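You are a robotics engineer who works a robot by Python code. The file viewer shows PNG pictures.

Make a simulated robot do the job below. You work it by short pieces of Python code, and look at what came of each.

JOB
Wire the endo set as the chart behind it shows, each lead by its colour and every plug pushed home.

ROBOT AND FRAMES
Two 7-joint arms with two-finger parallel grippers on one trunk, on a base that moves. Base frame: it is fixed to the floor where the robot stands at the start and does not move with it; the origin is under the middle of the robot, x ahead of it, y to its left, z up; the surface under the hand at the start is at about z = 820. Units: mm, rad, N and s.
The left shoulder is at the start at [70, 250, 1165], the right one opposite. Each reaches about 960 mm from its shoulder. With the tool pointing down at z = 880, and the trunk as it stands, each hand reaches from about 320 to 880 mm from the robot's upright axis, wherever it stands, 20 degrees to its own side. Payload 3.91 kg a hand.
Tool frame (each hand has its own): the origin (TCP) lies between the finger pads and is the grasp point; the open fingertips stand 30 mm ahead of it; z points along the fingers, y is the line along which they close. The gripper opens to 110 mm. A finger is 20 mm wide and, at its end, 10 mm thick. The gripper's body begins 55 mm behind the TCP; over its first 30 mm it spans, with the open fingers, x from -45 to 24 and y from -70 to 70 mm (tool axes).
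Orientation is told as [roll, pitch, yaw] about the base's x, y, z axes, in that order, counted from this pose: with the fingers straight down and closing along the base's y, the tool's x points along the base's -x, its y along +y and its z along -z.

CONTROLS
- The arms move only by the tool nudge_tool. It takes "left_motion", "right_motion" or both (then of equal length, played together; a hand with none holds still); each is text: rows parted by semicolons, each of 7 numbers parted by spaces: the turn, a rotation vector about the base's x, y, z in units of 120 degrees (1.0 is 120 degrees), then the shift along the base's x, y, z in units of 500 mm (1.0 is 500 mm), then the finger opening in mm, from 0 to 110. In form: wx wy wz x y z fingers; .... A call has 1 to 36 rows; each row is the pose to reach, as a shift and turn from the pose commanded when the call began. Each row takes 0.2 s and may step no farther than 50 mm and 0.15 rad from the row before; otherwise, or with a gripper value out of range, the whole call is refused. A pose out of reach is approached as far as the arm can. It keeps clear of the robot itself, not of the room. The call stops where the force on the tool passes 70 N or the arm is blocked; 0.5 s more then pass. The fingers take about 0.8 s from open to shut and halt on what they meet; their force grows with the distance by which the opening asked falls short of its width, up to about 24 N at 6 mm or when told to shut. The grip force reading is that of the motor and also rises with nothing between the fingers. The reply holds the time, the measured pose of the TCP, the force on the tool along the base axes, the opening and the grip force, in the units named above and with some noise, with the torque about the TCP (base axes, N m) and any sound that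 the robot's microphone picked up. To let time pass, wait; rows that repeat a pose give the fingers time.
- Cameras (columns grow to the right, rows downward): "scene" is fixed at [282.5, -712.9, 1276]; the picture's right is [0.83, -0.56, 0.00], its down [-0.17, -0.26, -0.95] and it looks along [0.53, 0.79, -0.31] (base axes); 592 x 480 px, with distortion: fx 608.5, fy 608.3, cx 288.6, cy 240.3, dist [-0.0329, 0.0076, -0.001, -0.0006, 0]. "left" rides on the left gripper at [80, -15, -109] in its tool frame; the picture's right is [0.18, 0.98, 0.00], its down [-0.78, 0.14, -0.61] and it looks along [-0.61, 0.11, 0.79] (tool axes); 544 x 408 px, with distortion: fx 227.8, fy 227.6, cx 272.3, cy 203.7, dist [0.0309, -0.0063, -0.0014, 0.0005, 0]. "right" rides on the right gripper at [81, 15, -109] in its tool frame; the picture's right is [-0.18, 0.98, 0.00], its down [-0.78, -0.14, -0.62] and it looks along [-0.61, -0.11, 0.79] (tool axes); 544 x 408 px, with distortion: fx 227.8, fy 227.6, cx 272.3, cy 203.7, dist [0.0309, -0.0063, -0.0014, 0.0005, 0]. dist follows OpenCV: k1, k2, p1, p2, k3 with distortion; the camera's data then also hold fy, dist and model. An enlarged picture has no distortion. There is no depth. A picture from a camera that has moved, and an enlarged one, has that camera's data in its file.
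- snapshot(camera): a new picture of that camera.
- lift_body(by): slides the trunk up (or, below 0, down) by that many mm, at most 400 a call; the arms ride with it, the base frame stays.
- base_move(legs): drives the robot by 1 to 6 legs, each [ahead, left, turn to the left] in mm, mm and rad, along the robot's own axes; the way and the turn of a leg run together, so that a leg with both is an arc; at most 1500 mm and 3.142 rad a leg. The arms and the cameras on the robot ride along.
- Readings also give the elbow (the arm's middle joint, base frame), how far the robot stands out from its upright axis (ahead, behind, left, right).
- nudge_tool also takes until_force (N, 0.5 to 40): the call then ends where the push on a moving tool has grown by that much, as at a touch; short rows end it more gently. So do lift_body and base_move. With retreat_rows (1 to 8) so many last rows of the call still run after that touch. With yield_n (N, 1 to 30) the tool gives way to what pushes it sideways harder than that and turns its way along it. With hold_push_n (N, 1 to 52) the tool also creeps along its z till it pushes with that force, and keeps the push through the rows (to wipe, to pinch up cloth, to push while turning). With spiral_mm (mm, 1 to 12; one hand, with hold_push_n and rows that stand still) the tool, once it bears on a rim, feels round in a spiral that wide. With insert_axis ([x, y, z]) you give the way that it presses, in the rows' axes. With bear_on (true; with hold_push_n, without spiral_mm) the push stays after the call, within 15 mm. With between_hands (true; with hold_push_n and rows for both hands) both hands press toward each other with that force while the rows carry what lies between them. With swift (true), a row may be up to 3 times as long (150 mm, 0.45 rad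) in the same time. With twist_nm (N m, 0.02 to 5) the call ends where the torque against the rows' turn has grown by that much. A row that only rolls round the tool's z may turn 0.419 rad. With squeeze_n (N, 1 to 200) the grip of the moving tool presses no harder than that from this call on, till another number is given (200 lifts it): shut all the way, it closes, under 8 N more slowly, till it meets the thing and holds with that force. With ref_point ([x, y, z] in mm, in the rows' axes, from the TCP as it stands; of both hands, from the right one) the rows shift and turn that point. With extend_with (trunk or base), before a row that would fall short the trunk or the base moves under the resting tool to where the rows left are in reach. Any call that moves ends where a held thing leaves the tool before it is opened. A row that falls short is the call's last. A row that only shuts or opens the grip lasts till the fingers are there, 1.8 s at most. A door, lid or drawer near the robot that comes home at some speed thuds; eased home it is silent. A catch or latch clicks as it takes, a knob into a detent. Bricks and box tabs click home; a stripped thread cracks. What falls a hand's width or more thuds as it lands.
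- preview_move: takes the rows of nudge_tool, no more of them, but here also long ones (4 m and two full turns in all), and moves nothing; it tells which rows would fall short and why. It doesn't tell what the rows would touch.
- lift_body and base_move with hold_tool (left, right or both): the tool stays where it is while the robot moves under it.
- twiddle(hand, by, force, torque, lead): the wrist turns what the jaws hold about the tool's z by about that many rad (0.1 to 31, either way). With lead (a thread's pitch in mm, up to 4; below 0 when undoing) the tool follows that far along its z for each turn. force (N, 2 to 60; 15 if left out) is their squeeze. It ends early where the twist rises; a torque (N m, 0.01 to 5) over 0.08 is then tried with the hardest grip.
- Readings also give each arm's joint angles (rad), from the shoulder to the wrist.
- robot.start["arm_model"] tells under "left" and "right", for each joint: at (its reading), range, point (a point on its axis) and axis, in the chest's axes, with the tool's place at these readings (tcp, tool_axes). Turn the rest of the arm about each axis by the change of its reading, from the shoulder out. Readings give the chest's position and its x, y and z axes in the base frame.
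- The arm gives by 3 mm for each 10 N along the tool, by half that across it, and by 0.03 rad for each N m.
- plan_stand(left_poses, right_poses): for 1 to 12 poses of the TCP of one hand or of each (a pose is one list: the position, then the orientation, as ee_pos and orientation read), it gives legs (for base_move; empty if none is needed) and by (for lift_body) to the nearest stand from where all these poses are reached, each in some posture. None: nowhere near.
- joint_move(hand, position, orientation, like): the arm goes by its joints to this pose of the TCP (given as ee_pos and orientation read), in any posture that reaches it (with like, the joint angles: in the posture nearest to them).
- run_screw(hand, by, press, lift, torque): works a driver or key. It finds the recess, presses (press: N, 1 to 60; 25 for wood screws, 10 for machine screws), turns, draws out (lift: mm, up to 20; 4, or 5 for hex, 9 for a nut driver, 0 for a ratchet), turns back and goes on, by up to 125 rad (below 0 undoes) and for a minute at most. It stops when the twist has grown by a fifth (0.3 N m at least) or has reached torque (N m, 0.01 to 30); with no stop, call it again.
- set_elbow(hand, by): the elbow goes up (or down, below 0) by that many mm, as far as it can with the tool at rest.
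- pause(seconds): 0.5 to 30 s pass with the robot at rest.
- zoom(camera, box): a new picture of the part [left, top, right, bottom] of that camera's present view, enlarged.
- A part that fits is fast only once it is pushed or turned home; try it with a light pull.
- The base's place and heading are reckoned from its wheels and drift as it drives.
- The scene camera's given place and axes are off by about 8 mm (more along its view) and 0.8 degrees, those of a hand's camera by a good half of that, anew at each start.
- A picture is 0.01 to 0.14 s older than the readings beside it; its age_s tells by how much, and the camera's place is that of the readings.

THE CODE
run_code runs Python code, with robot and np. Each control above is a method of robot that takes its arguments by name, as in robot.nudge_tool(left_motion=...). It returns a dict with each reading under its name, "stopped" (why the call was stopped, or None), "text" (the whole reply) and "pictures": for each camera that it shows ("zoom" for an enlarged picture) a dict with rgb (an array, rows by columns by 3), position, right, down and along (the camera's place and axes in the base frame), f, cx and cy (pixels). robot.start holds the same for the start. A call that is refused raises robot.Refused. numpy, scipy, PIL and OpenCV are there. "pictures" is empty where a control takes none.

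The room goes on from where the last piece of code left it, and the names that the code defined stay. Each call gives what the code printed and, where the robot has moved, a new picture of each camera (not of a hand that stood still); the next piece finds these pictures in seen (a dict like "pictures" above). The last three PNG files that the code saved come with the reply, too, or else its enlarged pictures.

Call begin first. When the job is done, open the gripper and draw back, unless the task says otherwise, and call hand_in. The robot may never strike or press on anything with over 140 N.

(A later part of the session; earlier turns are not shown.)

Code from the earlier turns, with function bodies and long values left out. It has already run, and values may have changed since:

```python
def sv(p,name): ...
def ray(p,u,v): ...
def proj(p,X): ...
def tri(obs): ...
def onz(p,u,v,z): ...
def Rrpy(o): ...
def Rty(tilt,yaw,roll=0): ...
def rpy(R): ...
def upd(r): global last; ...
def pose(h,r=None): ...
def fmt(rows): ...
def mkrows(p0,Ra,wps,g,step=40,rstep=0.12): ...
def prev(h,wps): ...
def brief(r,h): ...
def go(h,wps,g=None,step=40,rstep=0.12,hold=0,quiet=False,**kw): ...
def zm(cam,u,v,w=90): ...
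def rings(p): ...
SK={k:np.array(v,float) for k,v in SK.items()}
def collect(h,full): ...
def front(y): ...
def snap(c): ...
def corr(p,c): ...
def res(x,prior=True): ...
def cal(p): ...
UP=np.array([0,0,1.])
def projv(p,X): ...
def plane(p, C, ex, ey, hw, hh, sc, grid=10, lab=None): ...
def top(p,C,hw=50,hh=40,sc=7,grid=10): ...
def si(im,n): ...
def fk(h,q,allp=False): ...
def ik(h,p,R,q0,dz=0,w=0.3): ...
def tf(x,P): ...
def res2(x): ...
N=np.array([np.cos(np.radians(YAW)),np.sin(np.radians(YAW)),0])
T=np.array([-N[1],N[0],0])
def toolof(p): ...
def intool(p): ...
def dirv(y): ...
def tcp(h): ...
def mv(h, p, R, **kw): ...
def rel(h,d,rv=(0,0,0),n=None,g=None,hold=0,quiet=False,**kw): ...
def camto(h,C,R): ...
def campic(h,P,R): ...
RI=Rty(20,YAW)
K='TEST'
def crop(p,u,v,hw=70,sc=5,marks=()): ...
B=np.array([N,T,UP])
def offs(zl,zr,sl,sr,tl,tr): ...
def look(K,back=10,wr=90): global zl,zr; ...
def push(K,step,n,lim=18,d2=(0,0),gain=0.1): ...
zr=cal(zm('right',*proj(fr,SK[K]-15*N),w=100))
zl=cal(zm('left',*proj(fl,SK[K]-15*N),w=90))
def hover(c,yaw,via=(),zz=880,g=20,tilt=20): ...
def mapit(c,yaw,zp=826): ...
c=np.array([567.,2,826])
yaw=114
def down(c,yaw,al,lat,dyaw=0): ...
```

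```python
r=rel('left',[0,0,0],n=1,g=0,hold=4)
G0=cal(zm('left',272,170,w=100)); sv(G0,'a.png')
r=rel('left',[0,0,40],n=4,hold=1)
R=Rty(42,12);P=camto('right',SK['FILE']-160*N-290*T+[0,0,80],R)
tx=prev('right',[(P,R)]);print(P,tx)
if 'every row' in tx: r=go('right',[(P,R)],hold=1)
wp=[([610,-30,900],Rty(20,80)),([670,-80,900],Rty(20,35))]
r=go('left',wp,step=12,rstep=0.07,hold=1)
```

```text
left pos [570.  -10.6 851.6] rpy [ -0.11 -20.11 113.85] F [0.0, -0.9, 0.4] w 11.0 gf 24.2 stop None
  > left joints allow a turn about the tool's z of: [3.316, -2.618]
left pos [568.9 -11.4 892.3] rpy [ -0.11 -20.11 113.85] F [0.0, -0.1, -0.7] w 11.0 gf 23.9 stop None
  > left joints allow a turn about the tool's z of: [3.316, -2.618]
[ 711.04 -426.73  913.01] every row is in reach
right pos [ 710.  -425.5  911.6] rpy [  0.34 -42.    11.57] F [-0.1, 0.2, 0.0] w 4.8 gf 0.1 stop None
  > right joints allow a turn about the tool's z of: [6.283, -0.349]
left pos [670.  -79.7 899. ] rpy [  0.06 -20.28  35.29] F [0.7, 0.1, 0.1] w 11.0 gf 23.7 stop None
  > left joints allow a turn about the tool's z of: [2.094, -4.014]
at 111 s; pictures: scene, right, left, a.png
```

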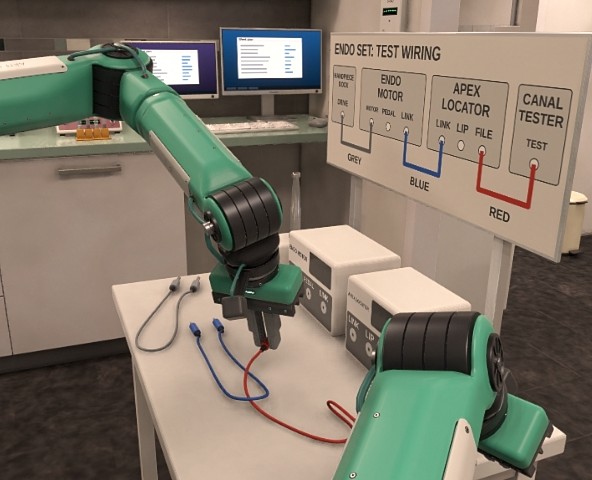

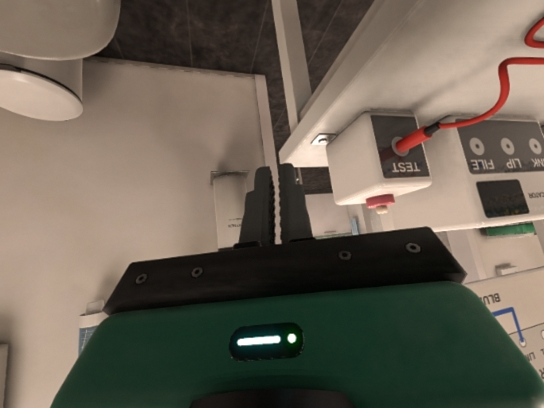

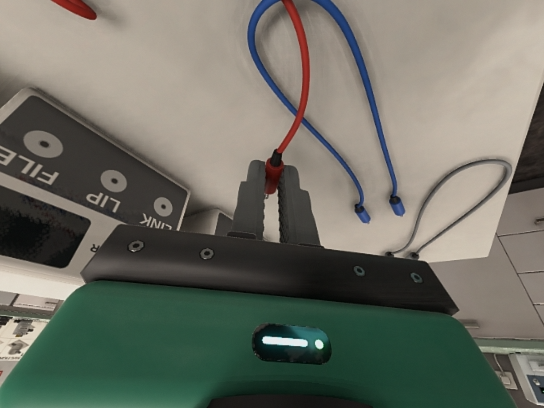

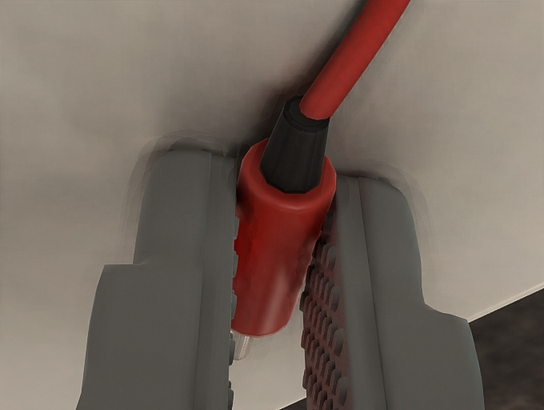

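```python
K='FILE'
fr=cal(snap('right'))
si(plane(fr,SK[K],-T,UP,70,110,3,10),'c.png')
def pre(K,back=48,via=()):
    Pt=SK[K]-back*N+0.5*T+27*UP
    wp=list(via)+[(Pt-20*N+[0,0,8],RI),(Pt,RI)]
    tx=prev('left',wp)
    if 'every row' not in tx: print(tx);return
    go('left',wp,step=12,rstep=0.07,hold=2)
def look(K,back=10,wr=90):
    global zl,zr
    zl=cal(zm('left',268,190,w=90))
    fr=cal(snap('right'));uv=proj(fr,SK[K]-back*N)
    zr=cal(zm('right',*uv,w=wr))
    print('tcp-SK',B@(toolof(zl)[0]-SK[K]),np.degrees(rpy(toolof(zl)[1])),'rings',rings(zr),rings(zl))
    si(crop(zl,265,275,80,4),'a.png'); si(crop(zr,*proj(zr,SK[K]-4*N),80,4),'b.png')
pre(K); look(K)
```

```text
left pos [ 743.8 -185.4  886.4] rpy [  0.11 -19.77 -12.03] F [0.0, 0.4, -0.5] w 11.0 gf 24.1 stop None
  > left joints allow a turn about the tool's z of: [1.222, -5.411]
tcp-SK [-48.17   0.64  26.28] [  0.18 -19.76 -12.08] rings [array([199.34, 235.31,  71.07, 112.22])] []
at 115 s; pictures: scene, left, c.png, a.png, b.png
```

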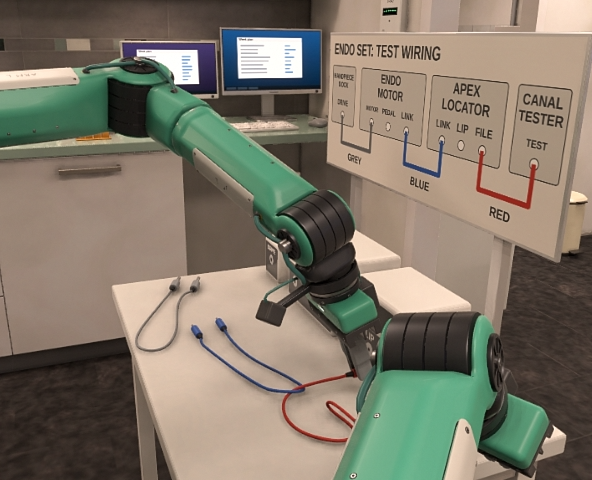

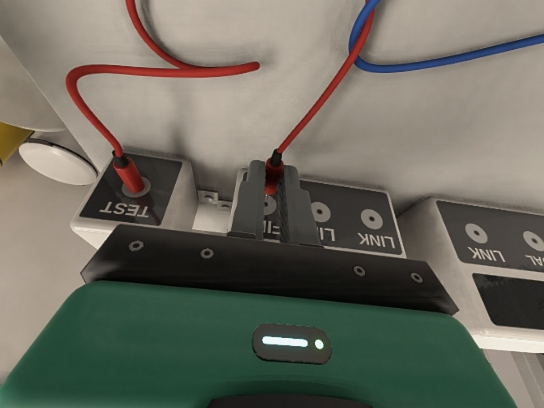

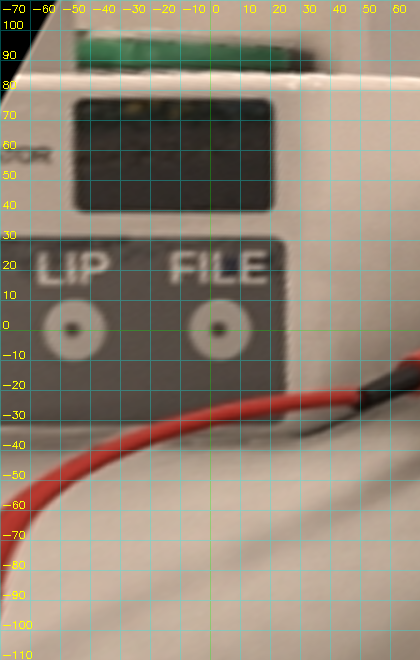

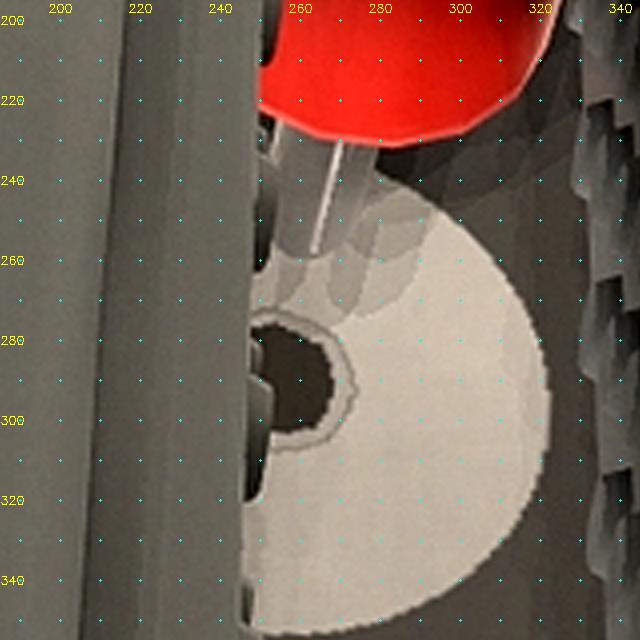

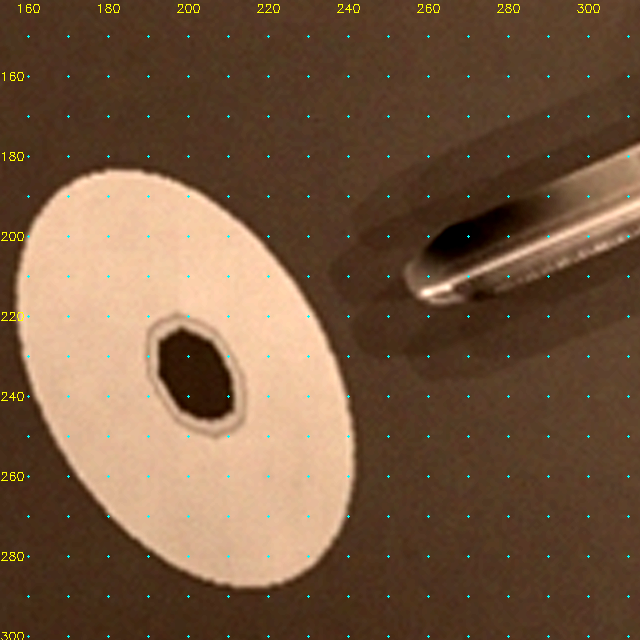

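```python
o=offs(zl,zr,(255,289.5),(202,234.5),(263,254.5),(257,211))
r=rel('left',(-o[0]-2.5)*N-o[1]*T-o[2]*UP,n=4,hold=3)
look(K)
```

```text
sock-SK [ 1.78  2.22 -1.4 ] [1. 1.] tip-sock (N,T,up) [-8.96 -0.2  -0.15] [0.93 0.93] tip-TCP [ 41.     1.38 -27.83]
left pos [ 748.9 -185.   887.6] rpy [  0.11 -19.77 -12.03] F [0.1, 0.5, -1.6] w 11.0 gf 24.2 stop None
  > left joints allow a turn about the tool's z of: [1.047, -5.411]
tcp-SK [-40.87   2.15  27.41] [  0.29 -19.86 -12.17] rings [] []
at 117 s; pictures: scene, left, a.png, b.png
```

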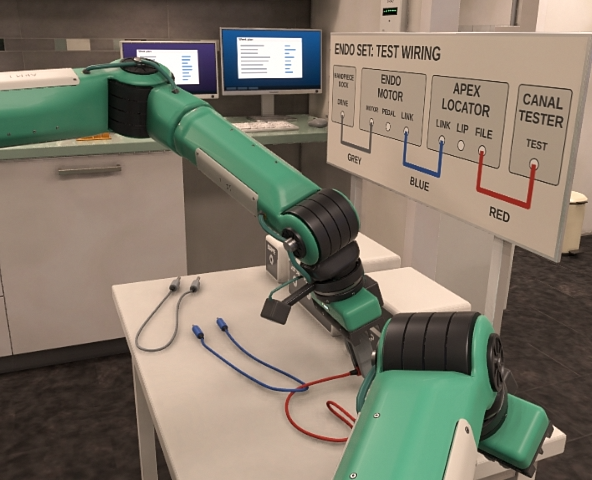

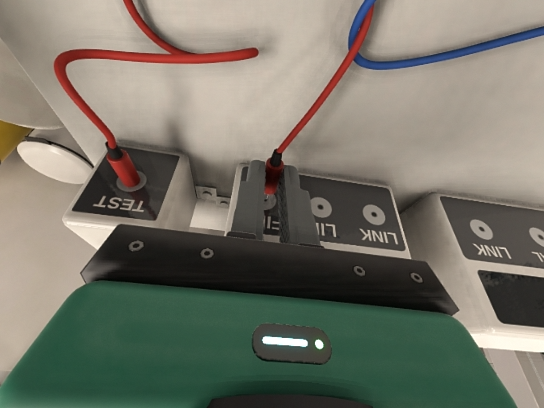

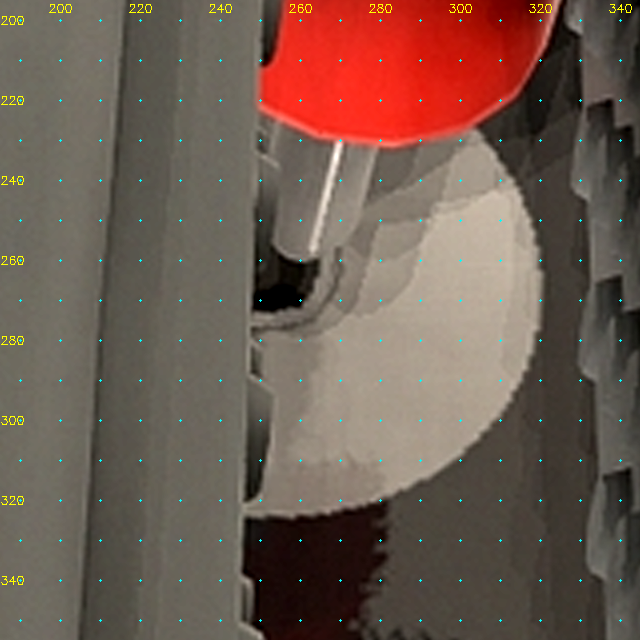

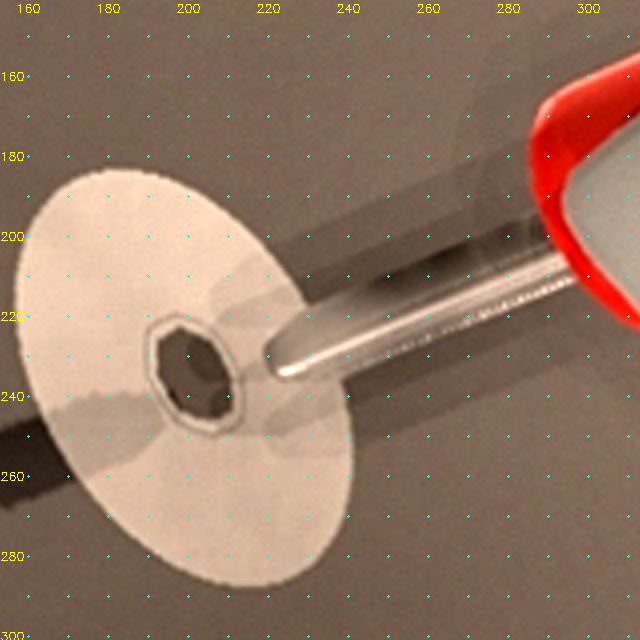

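```python
o=offs(zl,zr,(251,260),(202,234.5),(263,254.5),(221.5,230.5))
r=rel('left',(-o[0]-1.2)*N-o[1]*T-o[2]*UP,n=2,hold=3)
look(K)
```

```text
sock-SK [ 2.01  2.18 -0.89] [0.52 0.52] tip-sock (N,T,up) [-2.26  1.37  0.31] [0.49 0.49] tip-TCP [ 40.62   1.4  -27.99]
left pos [ 751.  -187.9  884.8] rpy [  0.11 -19.77 -12.03] F [-0.5, 0.1, 0.9] w 11.0 gf 24.5 stop None
  > left joints allow a turn about the tool's z of: [1.047, -5.411]
tcp-SK [-40.44  -0.13  27.95] [  0.2  -19.84 -12.15] rings [] []
at 118 s; pictures: scene, a.png, b.png
```

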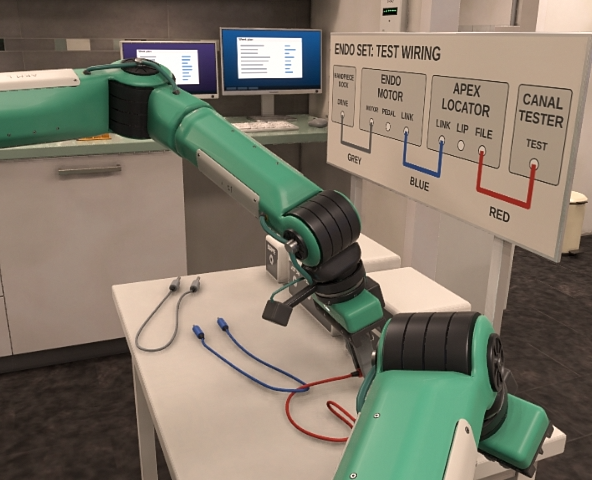

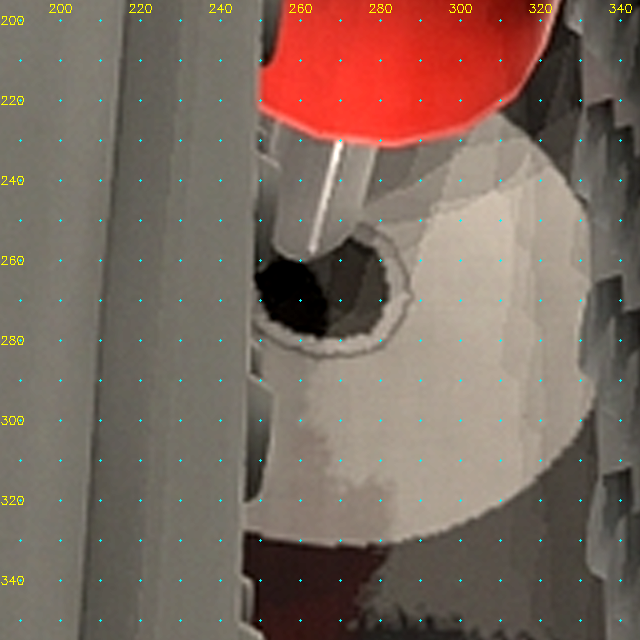

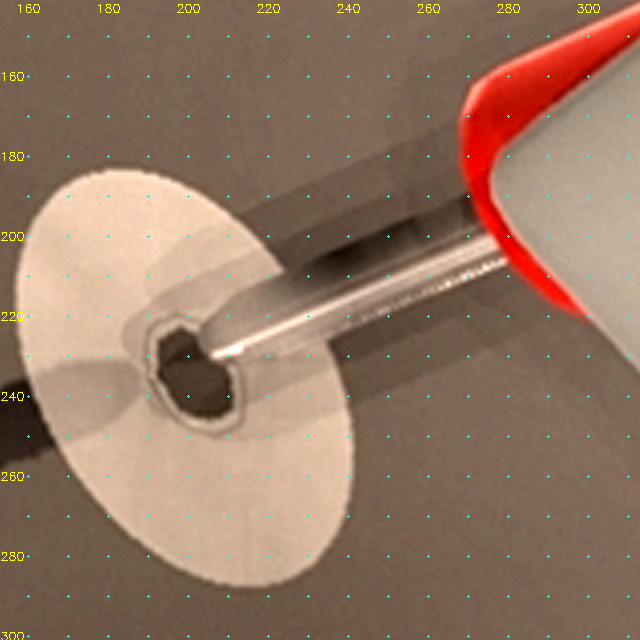

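```python
o=offs(zl,zr,(268,266.5),(202,234.5),(263,254.5),(205,227))
def enter(o,depth=5):
    a=-0.7*o[1]*T-0.7*o[2]*UP
    rows=[[0,0,0]+list(a/500)+[0]]*2+[[0,0,0]+list((a+N*(depth-o[0])*i/10)/500)+[0] for i in range(1,11)]
    rows+=[rows[-1]]*3
    r=upd(robot.nudge_tool(left_motion=fmt(rows),until_force=6));brief(r,'left')
    print(B@np.array(r.get('left_mean force',r['left_contact_force'])))
enter(o); look(K)
```

```text
sock-SK [ 2.52  2.39 -0.52] [0.13 0.13] tip-sock (N,T,up) [-1.35 -0.98 -0.88] [0.06 0.06] tip-TCP [ 41.61   1.54 -29.35]
left pos [ 755.6 -187.5  886.7] rpy [  0.17 -19.48 -12.15] F [-2.0, 0.0, -1.9] w 11.0 gf 24.1 stop None
  > left joints allow a turn about the tool's z of: [1.047, -5.411]
[-1.89  0.1  -1.35]
tcp-SK [-35.27   0.14  26.98] [  0.06 -19.57 -12.06] rings [] []
at 122 s; pictures: scene, left, a.png, b.png
```

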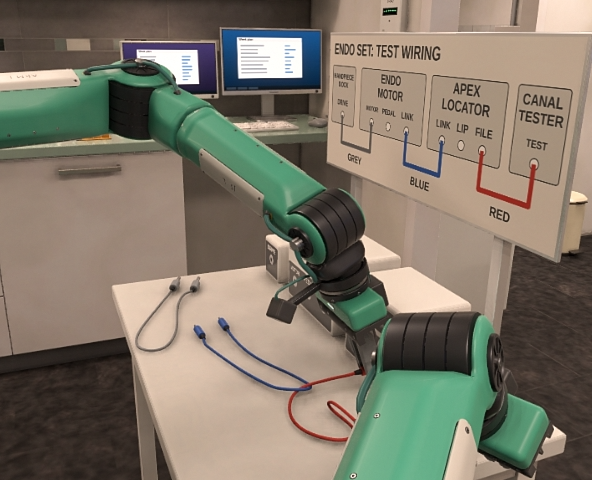

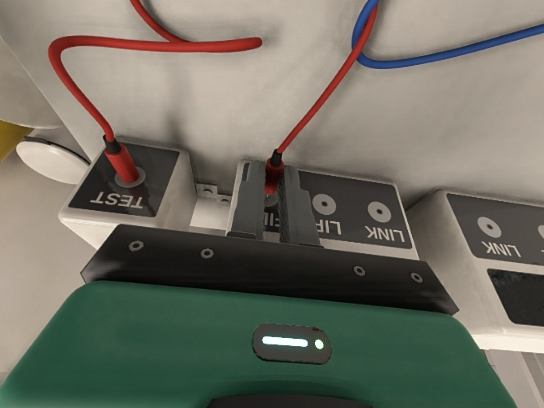

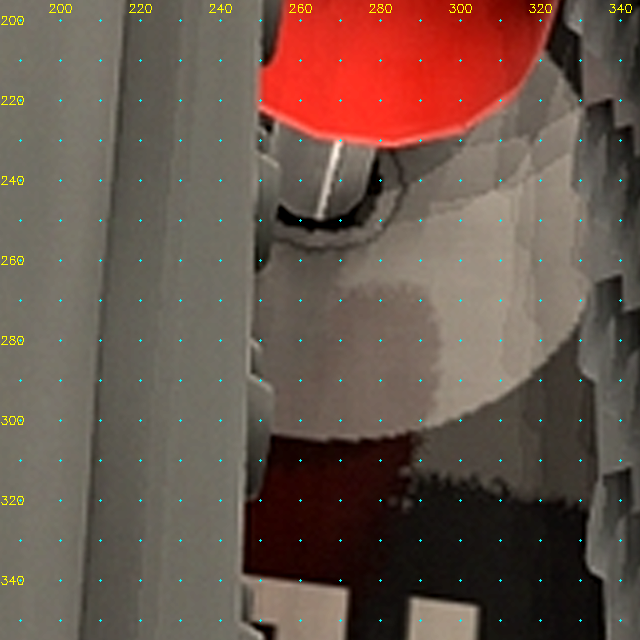

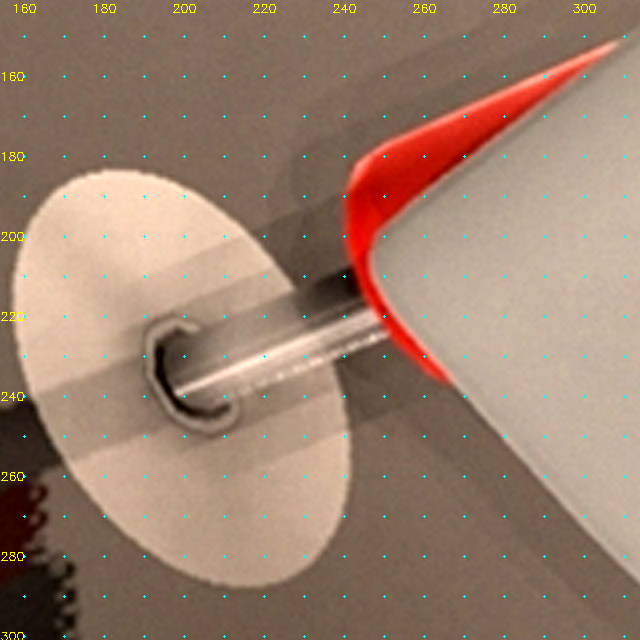

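```python
push(K,2,8,lim=14)
look(K)
```

```text
[-34.15  -0.3   28.54] [-33.67  -0.13  26.86] F [-4.57  0.91 -0.78] w 11.0 []
[-30.5    0.56  28.05] [-32.16  -0.02  27.86] F [-3.21  0.29 -0.38] w 11.0 []
[-29.41   0.17  27.45] [-31.22  -0.64  28.56] F [-5.44  1.03 -0.04] w 11.0 []
[-29.49   1.5   28.3 ] [-29.3   -0.03  27.76] F [-8.7   0.3   0.13] w 11.0 []
[-27.76   0.15  27.41] [-27.46  -0.05  28.86] F [-12.15   1.82   0.19] w 11.0 []
[-24.64   0.7   28.5 ] [-24.68   0.33  27.86] F [-9.04  0.52  0.18] w 11.0 ['heard: snap']
[-23.84  -0.18  27.02] [-24.34   0.19  27.96] F [-11.83   1.6    0.69] w 11.0 []
[-24.45   0.05  28.74] [-24.13   0.14  28.16] F [-17.41   2.43   0.63] w 11.0 []
tcp-SK [-24.45   0.05  28.74] [  0.24 -18.75 -12.15] rings [] []
at 131 s; pictures: scene, left, a.png, b.png
```

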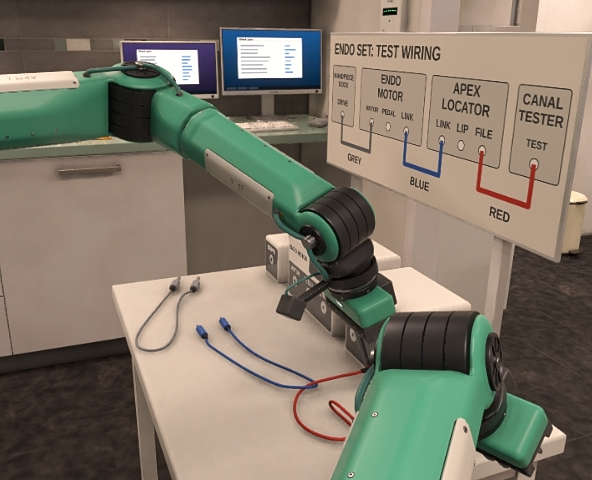

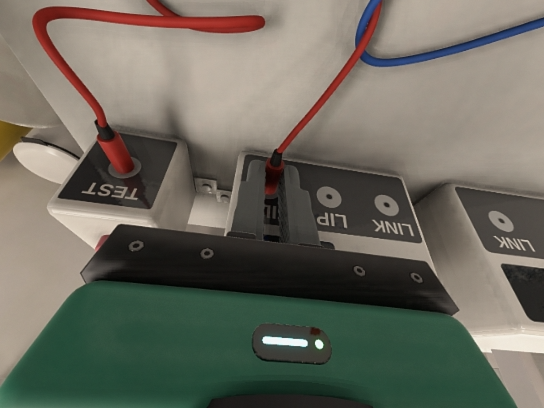

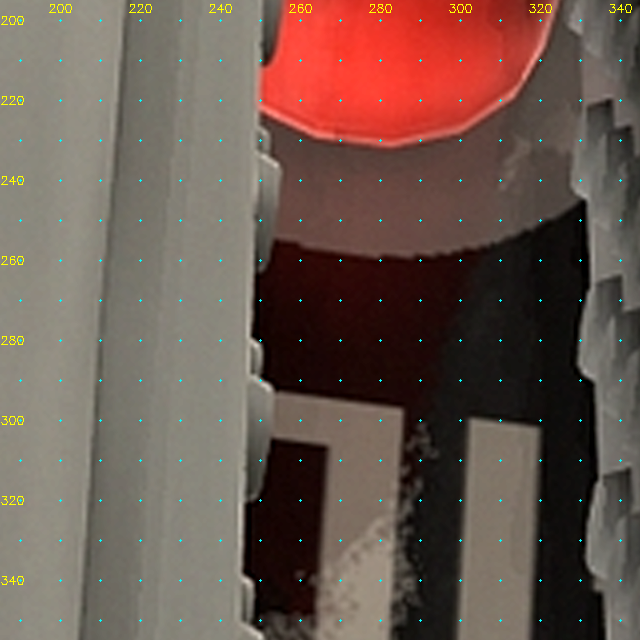

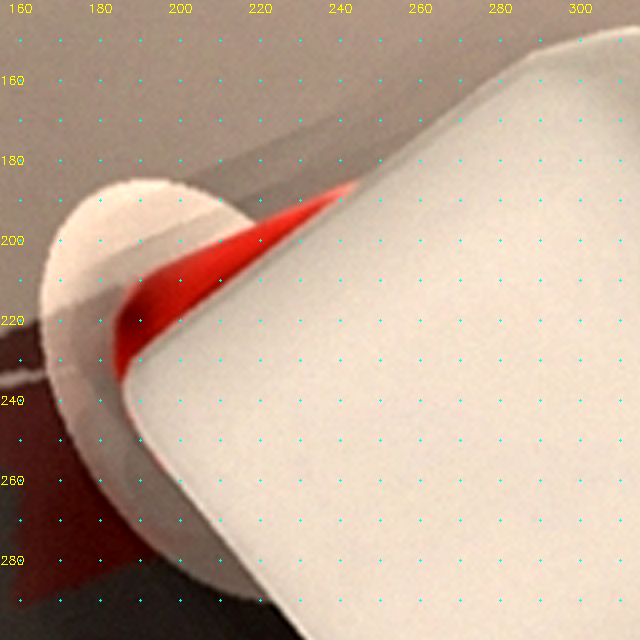

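```python
def release(K):
    r=rel('left',-4.0*N,n=2,hold=2,quiet=True);print(B@np.array(r['left_mean force']))
    r=rel('left',[0,0,0],n=1,g=26,hold=3,quiet=True)
    r=rel('left',-18*N+35*UP,n=4,hold=2)
    fr=cal(snap('right'));zr=cal(zm('right',*proj(fr,SK[K]-10*N),w=90))
    fl=cal(snap('left'));zl=cal(zm('left',*proj(fl,SK[K]-10*N),w=90))
    si(np.hstack([plane(zr,SK[K]+2*N,-T,UP,20,20,10,2),plane(zl,SK[K]+2*N,-T,UP,20,20,10,2)]),'a.png')
release(K)
wp=[([710,-120,960],Rty(20,10)),([655,40,930],Rty(20,75))]
r=go('left',wp,g=20,hold=2)
f=cal(snap('left'));si(top(f,[680,0,826],200,150,2,50),'b.png')
```

```text
[-7.59  0.91  0.22]
left pos [ 750.6 -186.3  921. ] rpy [  0.   -19.54 -12.15] F [-0.2, 0.1, -0.3] w 25.9 gf 0.0 stop None
  > left joints allow a turn about the tool's z of: [1.047, -5.411]
left pos [656.   40.4 931.4] rpy [  0.11 -20.11  75.11] F [-0.1, 0.8, -0.2] w 19.8 gf 0.1 stop None
  > left joints allow a turn about the tool's z of: [2.618, -3.316]
at 139 s; pictures: scene, left, a.png, b.png
```

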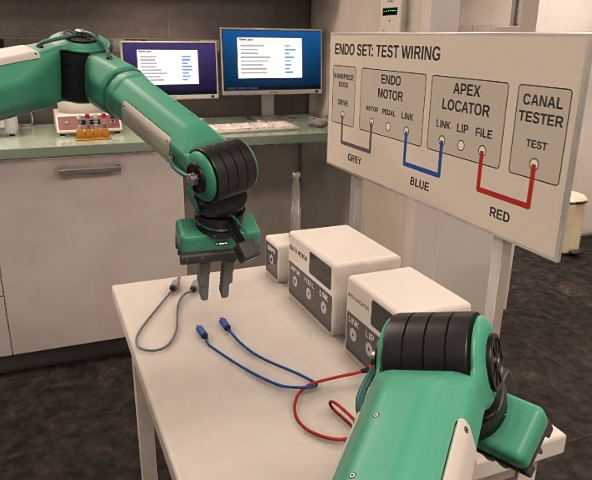

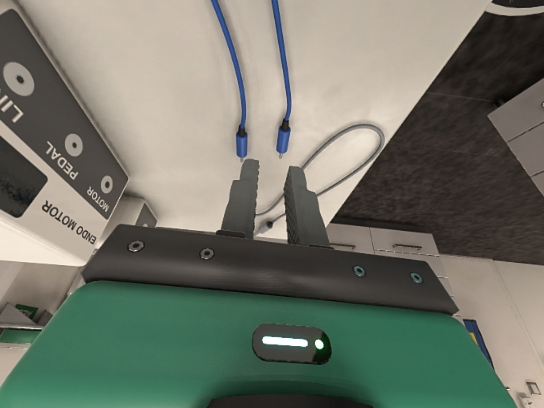

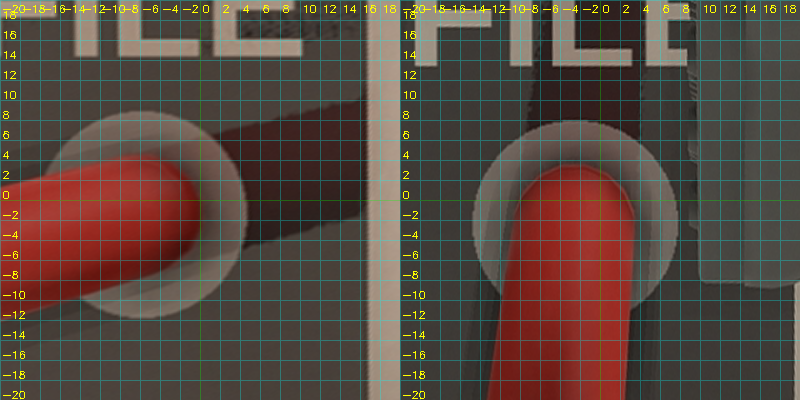

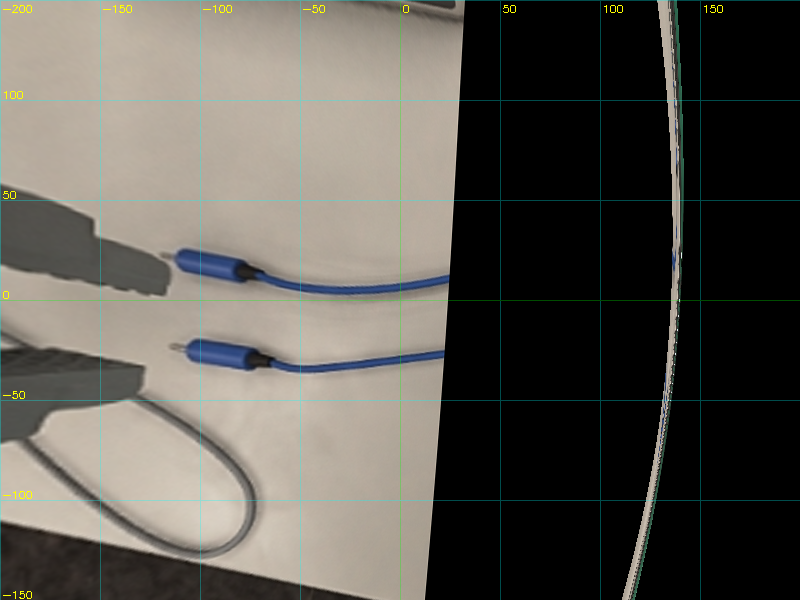

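```python
c=np.array([698.,95,826]);yaw=79
hover(c,yaw)
```

```text
left pos [694.5  86.9 879.7] rpy [  0.   -20.    78.95] F [0.9, -0.4, 0.0] w 19.8 gf 0.0 stop None
  > left joints allow a turn about the tool's z of: [2.443, -3.491]
tcp [695.73  87.69 879.95] [  0.03 -20.    79.07] along -7.6 right -0.8
at 141 s; pictures: scene, left, b.png
```

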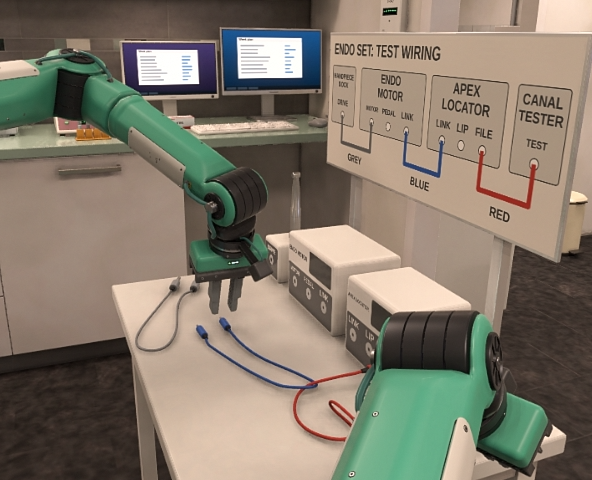

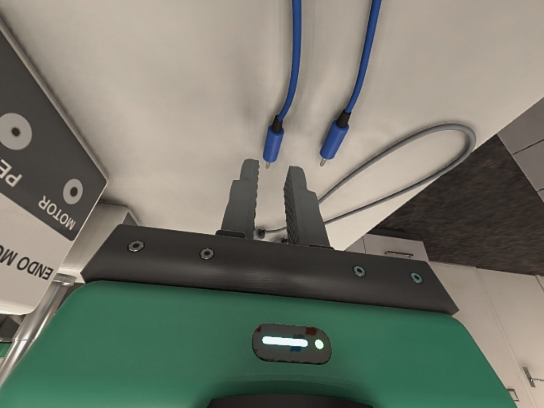

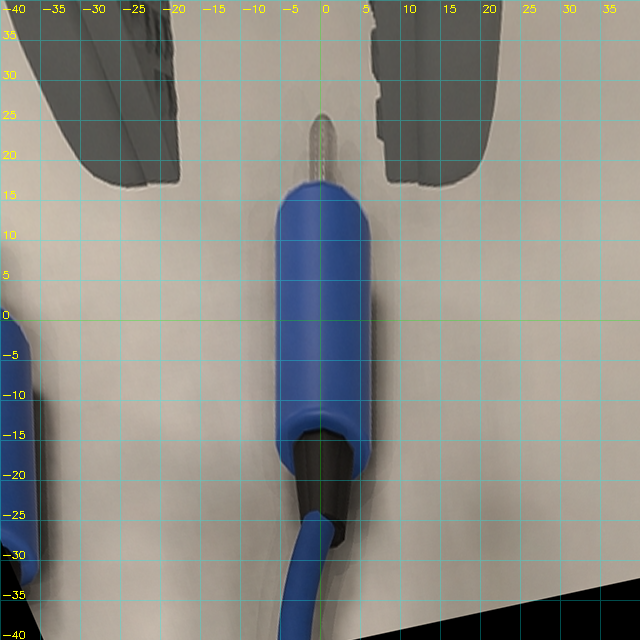

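```python
down(c,yaw,-12,0.5)
```

```text
left pos [697.1  82.5 851.9] rpy [  0.  -20.   78.9] F [0.6, 0.1, -0.7] w 19.8 gf 0.0 stop stopped in row 9 (left hand): the force on the tool changed by as much as was asked; the commanded pose now lies on the row's line, as far along as the tool got
  > left joints allow a turn about the tool's z of: [2.443, -3.491]
  > stopped in row 9 (left hand): the force on the tool changed by as much as was asked; the commanded pose now lies on the row's line, as far along as the tool got
tcp [695.64  82.01 852.  ] [ -0.01 -20.03  79.01] along -13.2 right 0.2
at 145 s; pictures: scene, left, b.png
```

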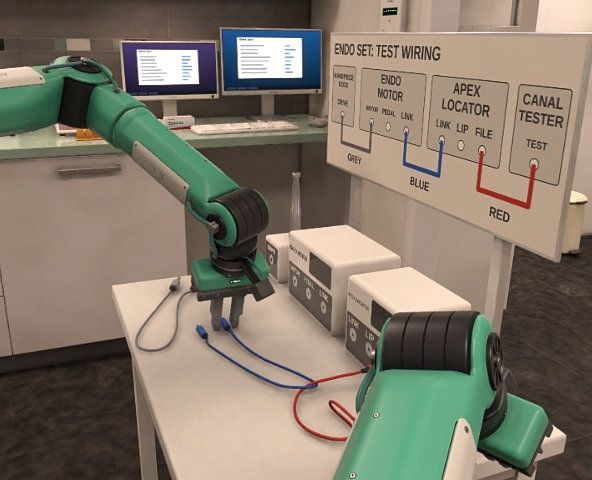

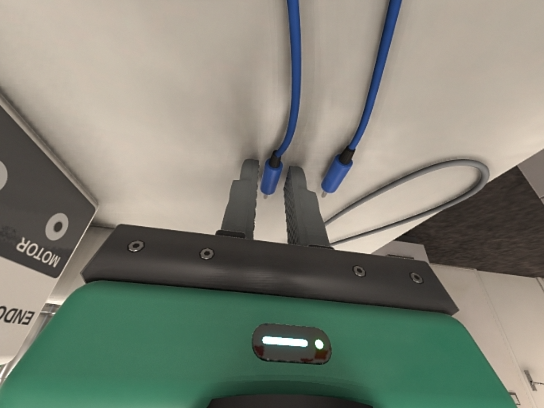

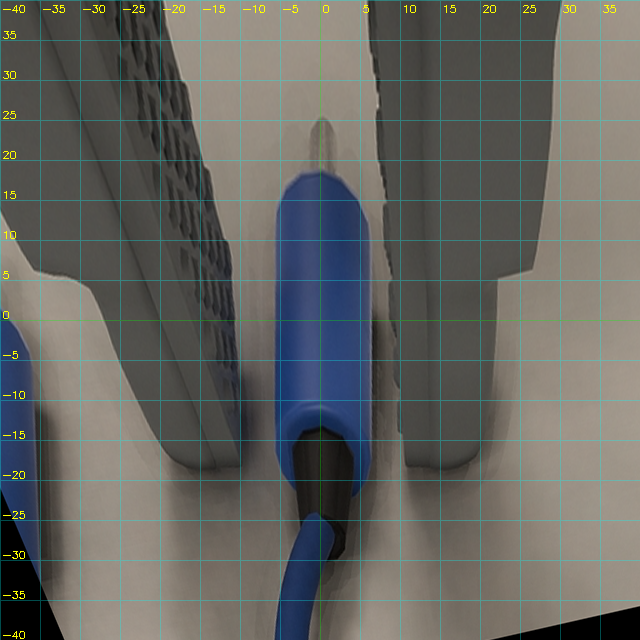

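```python
r=rel('left',[0,0,0],n=1,g=0,hold=4)
G0=cal(zm('left',272,170,w=100)); sv(G0,'c.png')
r=rel('left',[0,0,40],n=4,hold=1)
K='LINKA'
R=Rty(42,12);P=camto('right',SK[K]-220*N-330*T+[0,0,100],R)
tx=prev('right',[(P,R)]);print(P,tx)
if 'every row' in tx: r=go('right',[(P,R)],hold=1)
pre(K,via=[([730,30,898],Rty(20,45)),([745,-40,898],Rty(20,10))]); look(K)
```

```text
left pos [696.7  82.3 852.1] rpy [  0.11 -20.    78.9 ] F [-0.1, 0.0, 0.2] w 10.8 gf 23.9 stop None
  > left joints allow a turn about the tool's z of: [2.443, -3.491]
left pos [695.5  82.3 894.2] rpy [  0.  -20.   78.9] F [0.3, 0.5, 0.4] w 10.8 gf 24.3 stop None
  > left joints allow a turn about the tool's z of: [2.443, -3.491]
[ 664.42 -358.48  932.55] every row is in reach
right pos [ 664.3 -356.5  930.9] rpy [  0.23 -41.88  11.57] F [-0.1, -0.6, 0.0] w 4.8 gf 0.1 stop None
  > right joints allow a turn about the tool's z of: [6.283, -1.571]
left pos [762.9 -89.3 883.3] rpy [ -0.34 -20.   -11.75] F [0.1, 0.2, -0.3] w 10.8 gf 24.1 stop None
  > left joints allow a turn about the tool's z of: [1.047, -5.585]
tcp-SK [-46.97   0.58  25.96] [ -0.37 -20.14 -11.68] rings [array([ 66.08, 228.87,  64.81,  90.59]), array([226.89, 228.56,  59.03,  87.17])] []
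at 155 s; pictures: scene, right, left, c.png, a.png, b.png
```

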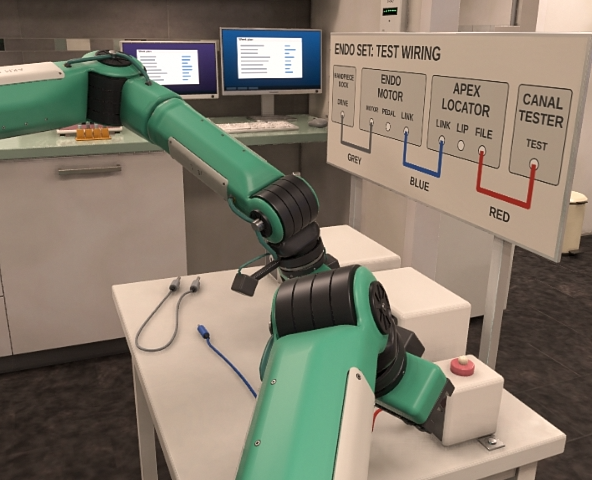

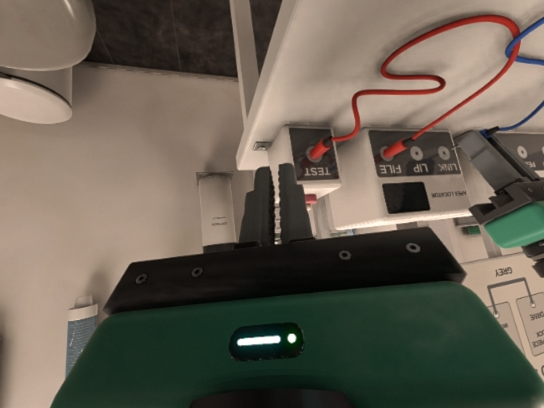

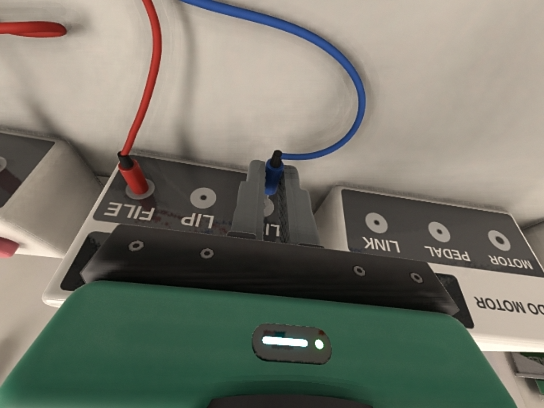

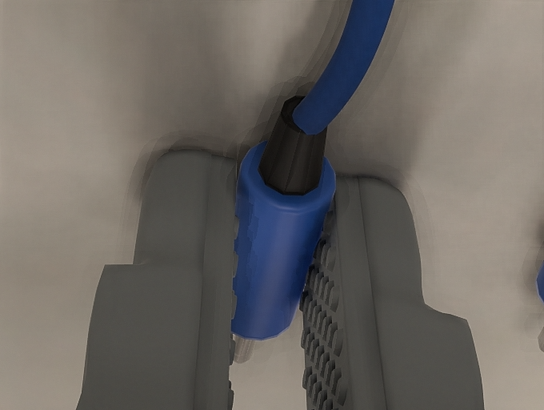

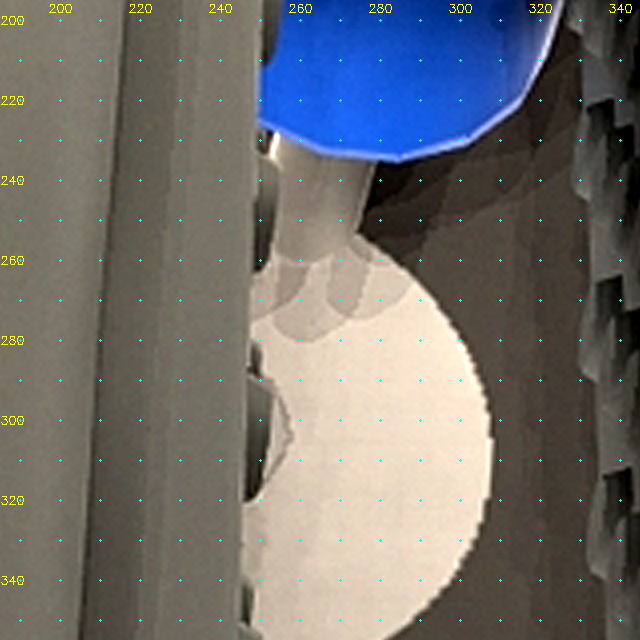

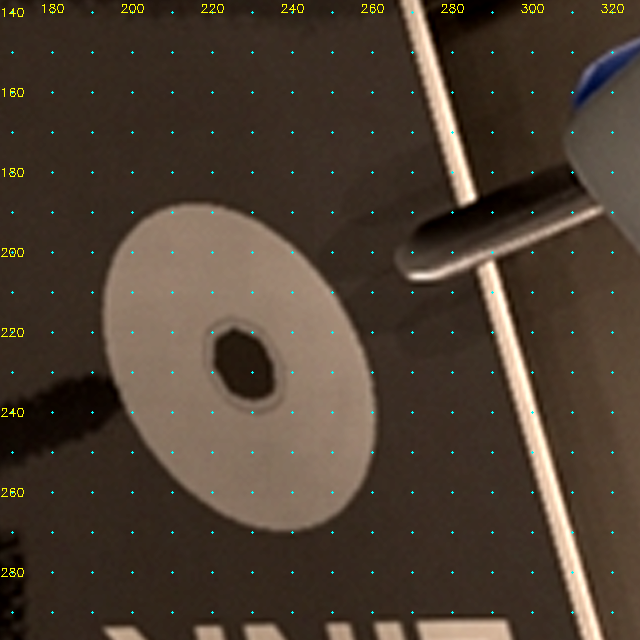

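```python
o=offs(zl,zr,(240,302.5),(228,228),(263,256),(267.5,203))
r=rel('left',(-o[0]-2.2)*N-o[1]*T-o[2]*UP,n=4,hold=3)
look(K)
```

```text
sock-SK [1.19 0.16 0.71] [0.4 0.4] tip-sock (N,T,up) [-8.63  1.72 -2.42] [0.28 0.28] tip-TCP [ 39.53   1.3  -27.66]
left pos [769.3 -92.5 885.4] rpy [ -0.34 -20.   -11.63] F [-0.3, -0.6, -0.1] w 10.8 gf 23.6 stop None
  > left joints allow a turn about the tool's z of: [1.047, -5.585]
tcp-SK [-41.65   0.34  28.55] [ -0.32 -20.08 -11.54] rings [array([ 63.96, 226.5 ,  65.77,  91.88])] []
at 156 s; pictures: scene, left, a.png, b.png
```

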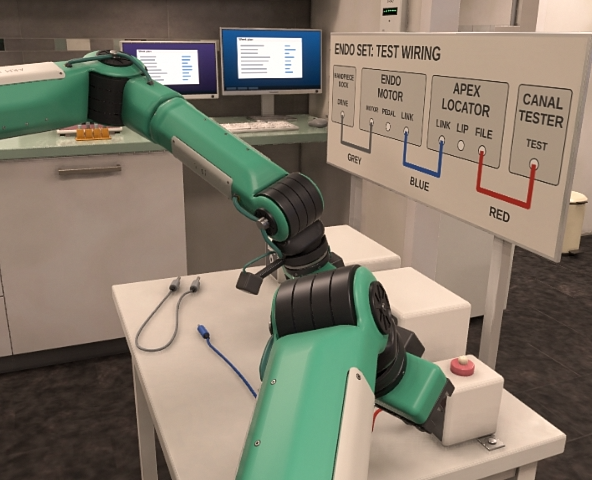

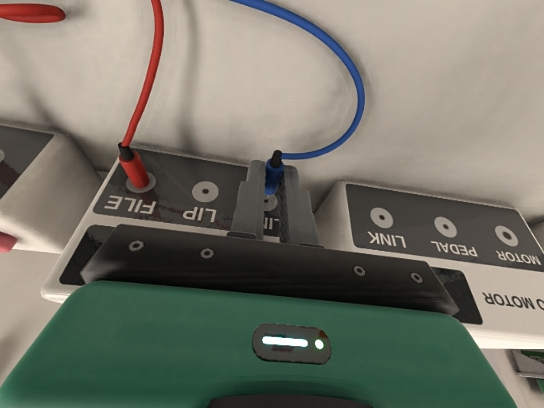

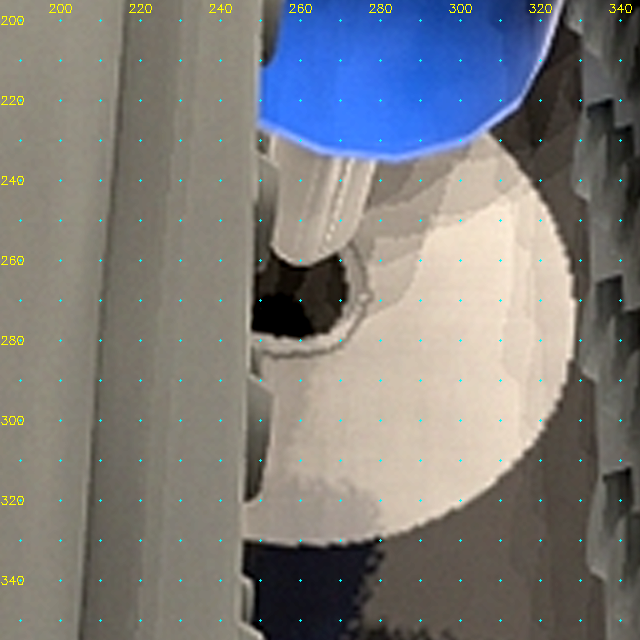

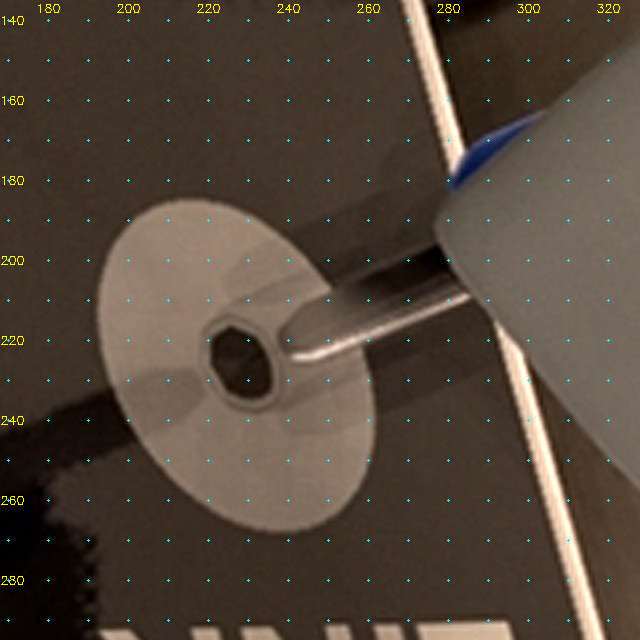

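```python
o=offs(zl,zr,(258,267),(228.5,225.7),(263,256),(239.5,221.5))
enter(o); look(K)
```

```text
sock-SK [2.03 1.64 0.09] [0.19 0.19] tip-sock (N,T,up) [-2.48  0.26 -0.1 ] [0.04 0.04] tip-TCP [ 41.2    1.56 -28.56]
left pos [776.  -95.3 885.6] rpy [ -0.17 -19.88 -11.63] F [-4.1, 3.9, 0.7] w 10.8 gf 24.4 stop None
  > left joints allow a turn about the tool's z of: [1.047, -5.585]
[-2.66  2.56 -0.01]
tcp-SK [-34.49  -0.98  27.82] [ -0.09 -19.98 -11.6 ] rings [array([ 65.32, 228.93,  65.05,  90.58])] []
at 160 s; pictures: scene, left, a.png, b.png
```

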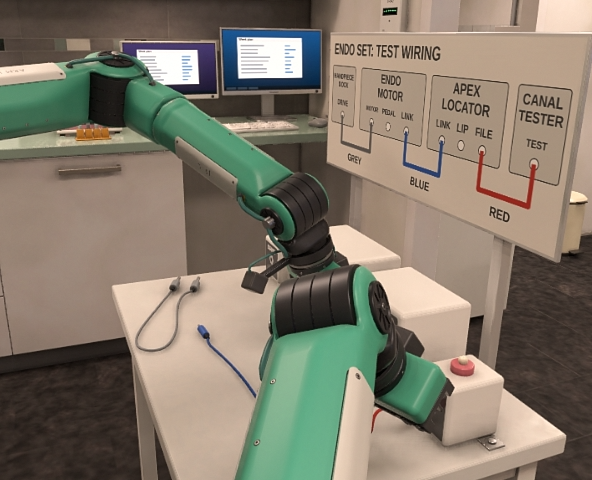

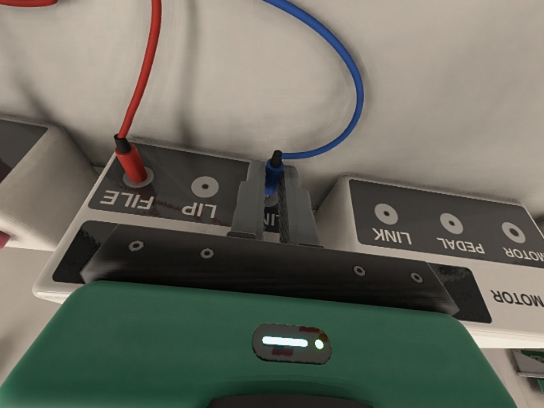

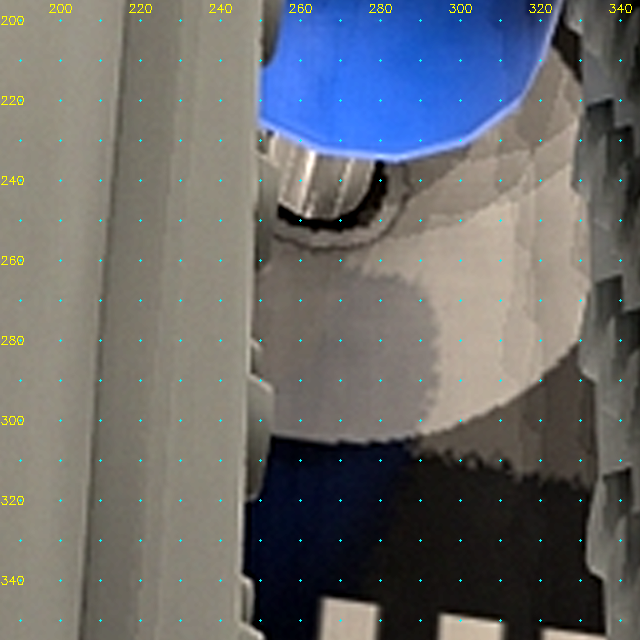

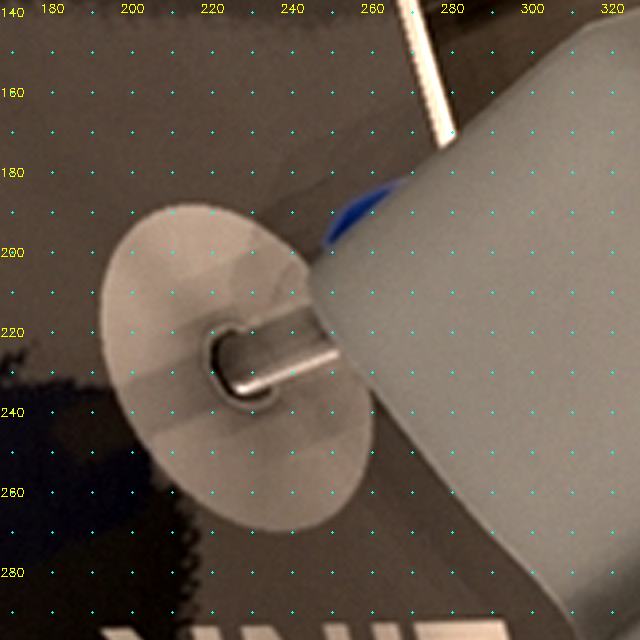

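```python
push(K,2,9,lim=14.5)
look(K)
```

```text
[-34.08  -0.19  26.6 ] [-34.04  -2.41  27.43] F [-4.6   2.33 -0.34] w 10.8 []
[-30.52  -0.1   27.64] [-30.68  -2.32  27.73] F [-3.35  1.69 -0.31] w 10.8 []
[-30.05  -1.24  27.47] [-30.68  -2.83  27.73] F [-7.14  1.77 -0.01] w 10.8 []
[-30.31  -1.11  27.37] [-28.36  -1.21  28.53] F [-10.17   1.21   0.87] w 10.8 []
[-26.17  -0.22  27.78] [-26.37  -0.49  27.53] F [-8.71  2.04  0.32] w 10.8 []
[-25.14  -0.38  27.75] [-23.37  -2.11  26.93] F [-8.96  0.99  1.  ] w 10.8 ['heard: snap']
[-25.28  -0.54  28.09] [-24.39  -0.18  27.73] F [-11.25  -0.11  -0.54] w 10.8 []
[-23.8   -0.91  28.52] [-24.29  -0.15  27.83] F [-18.17   0.23   1.71] w 10.8 []
tcp-SK [-23.8   -0.91  28.52] [ -0.26 -19.19 -11.83] rings [array([ 68.2 , 222.06,  65.11,  90.53])] []
at 169 s; pictures: scene, left, a.png, b.png
```

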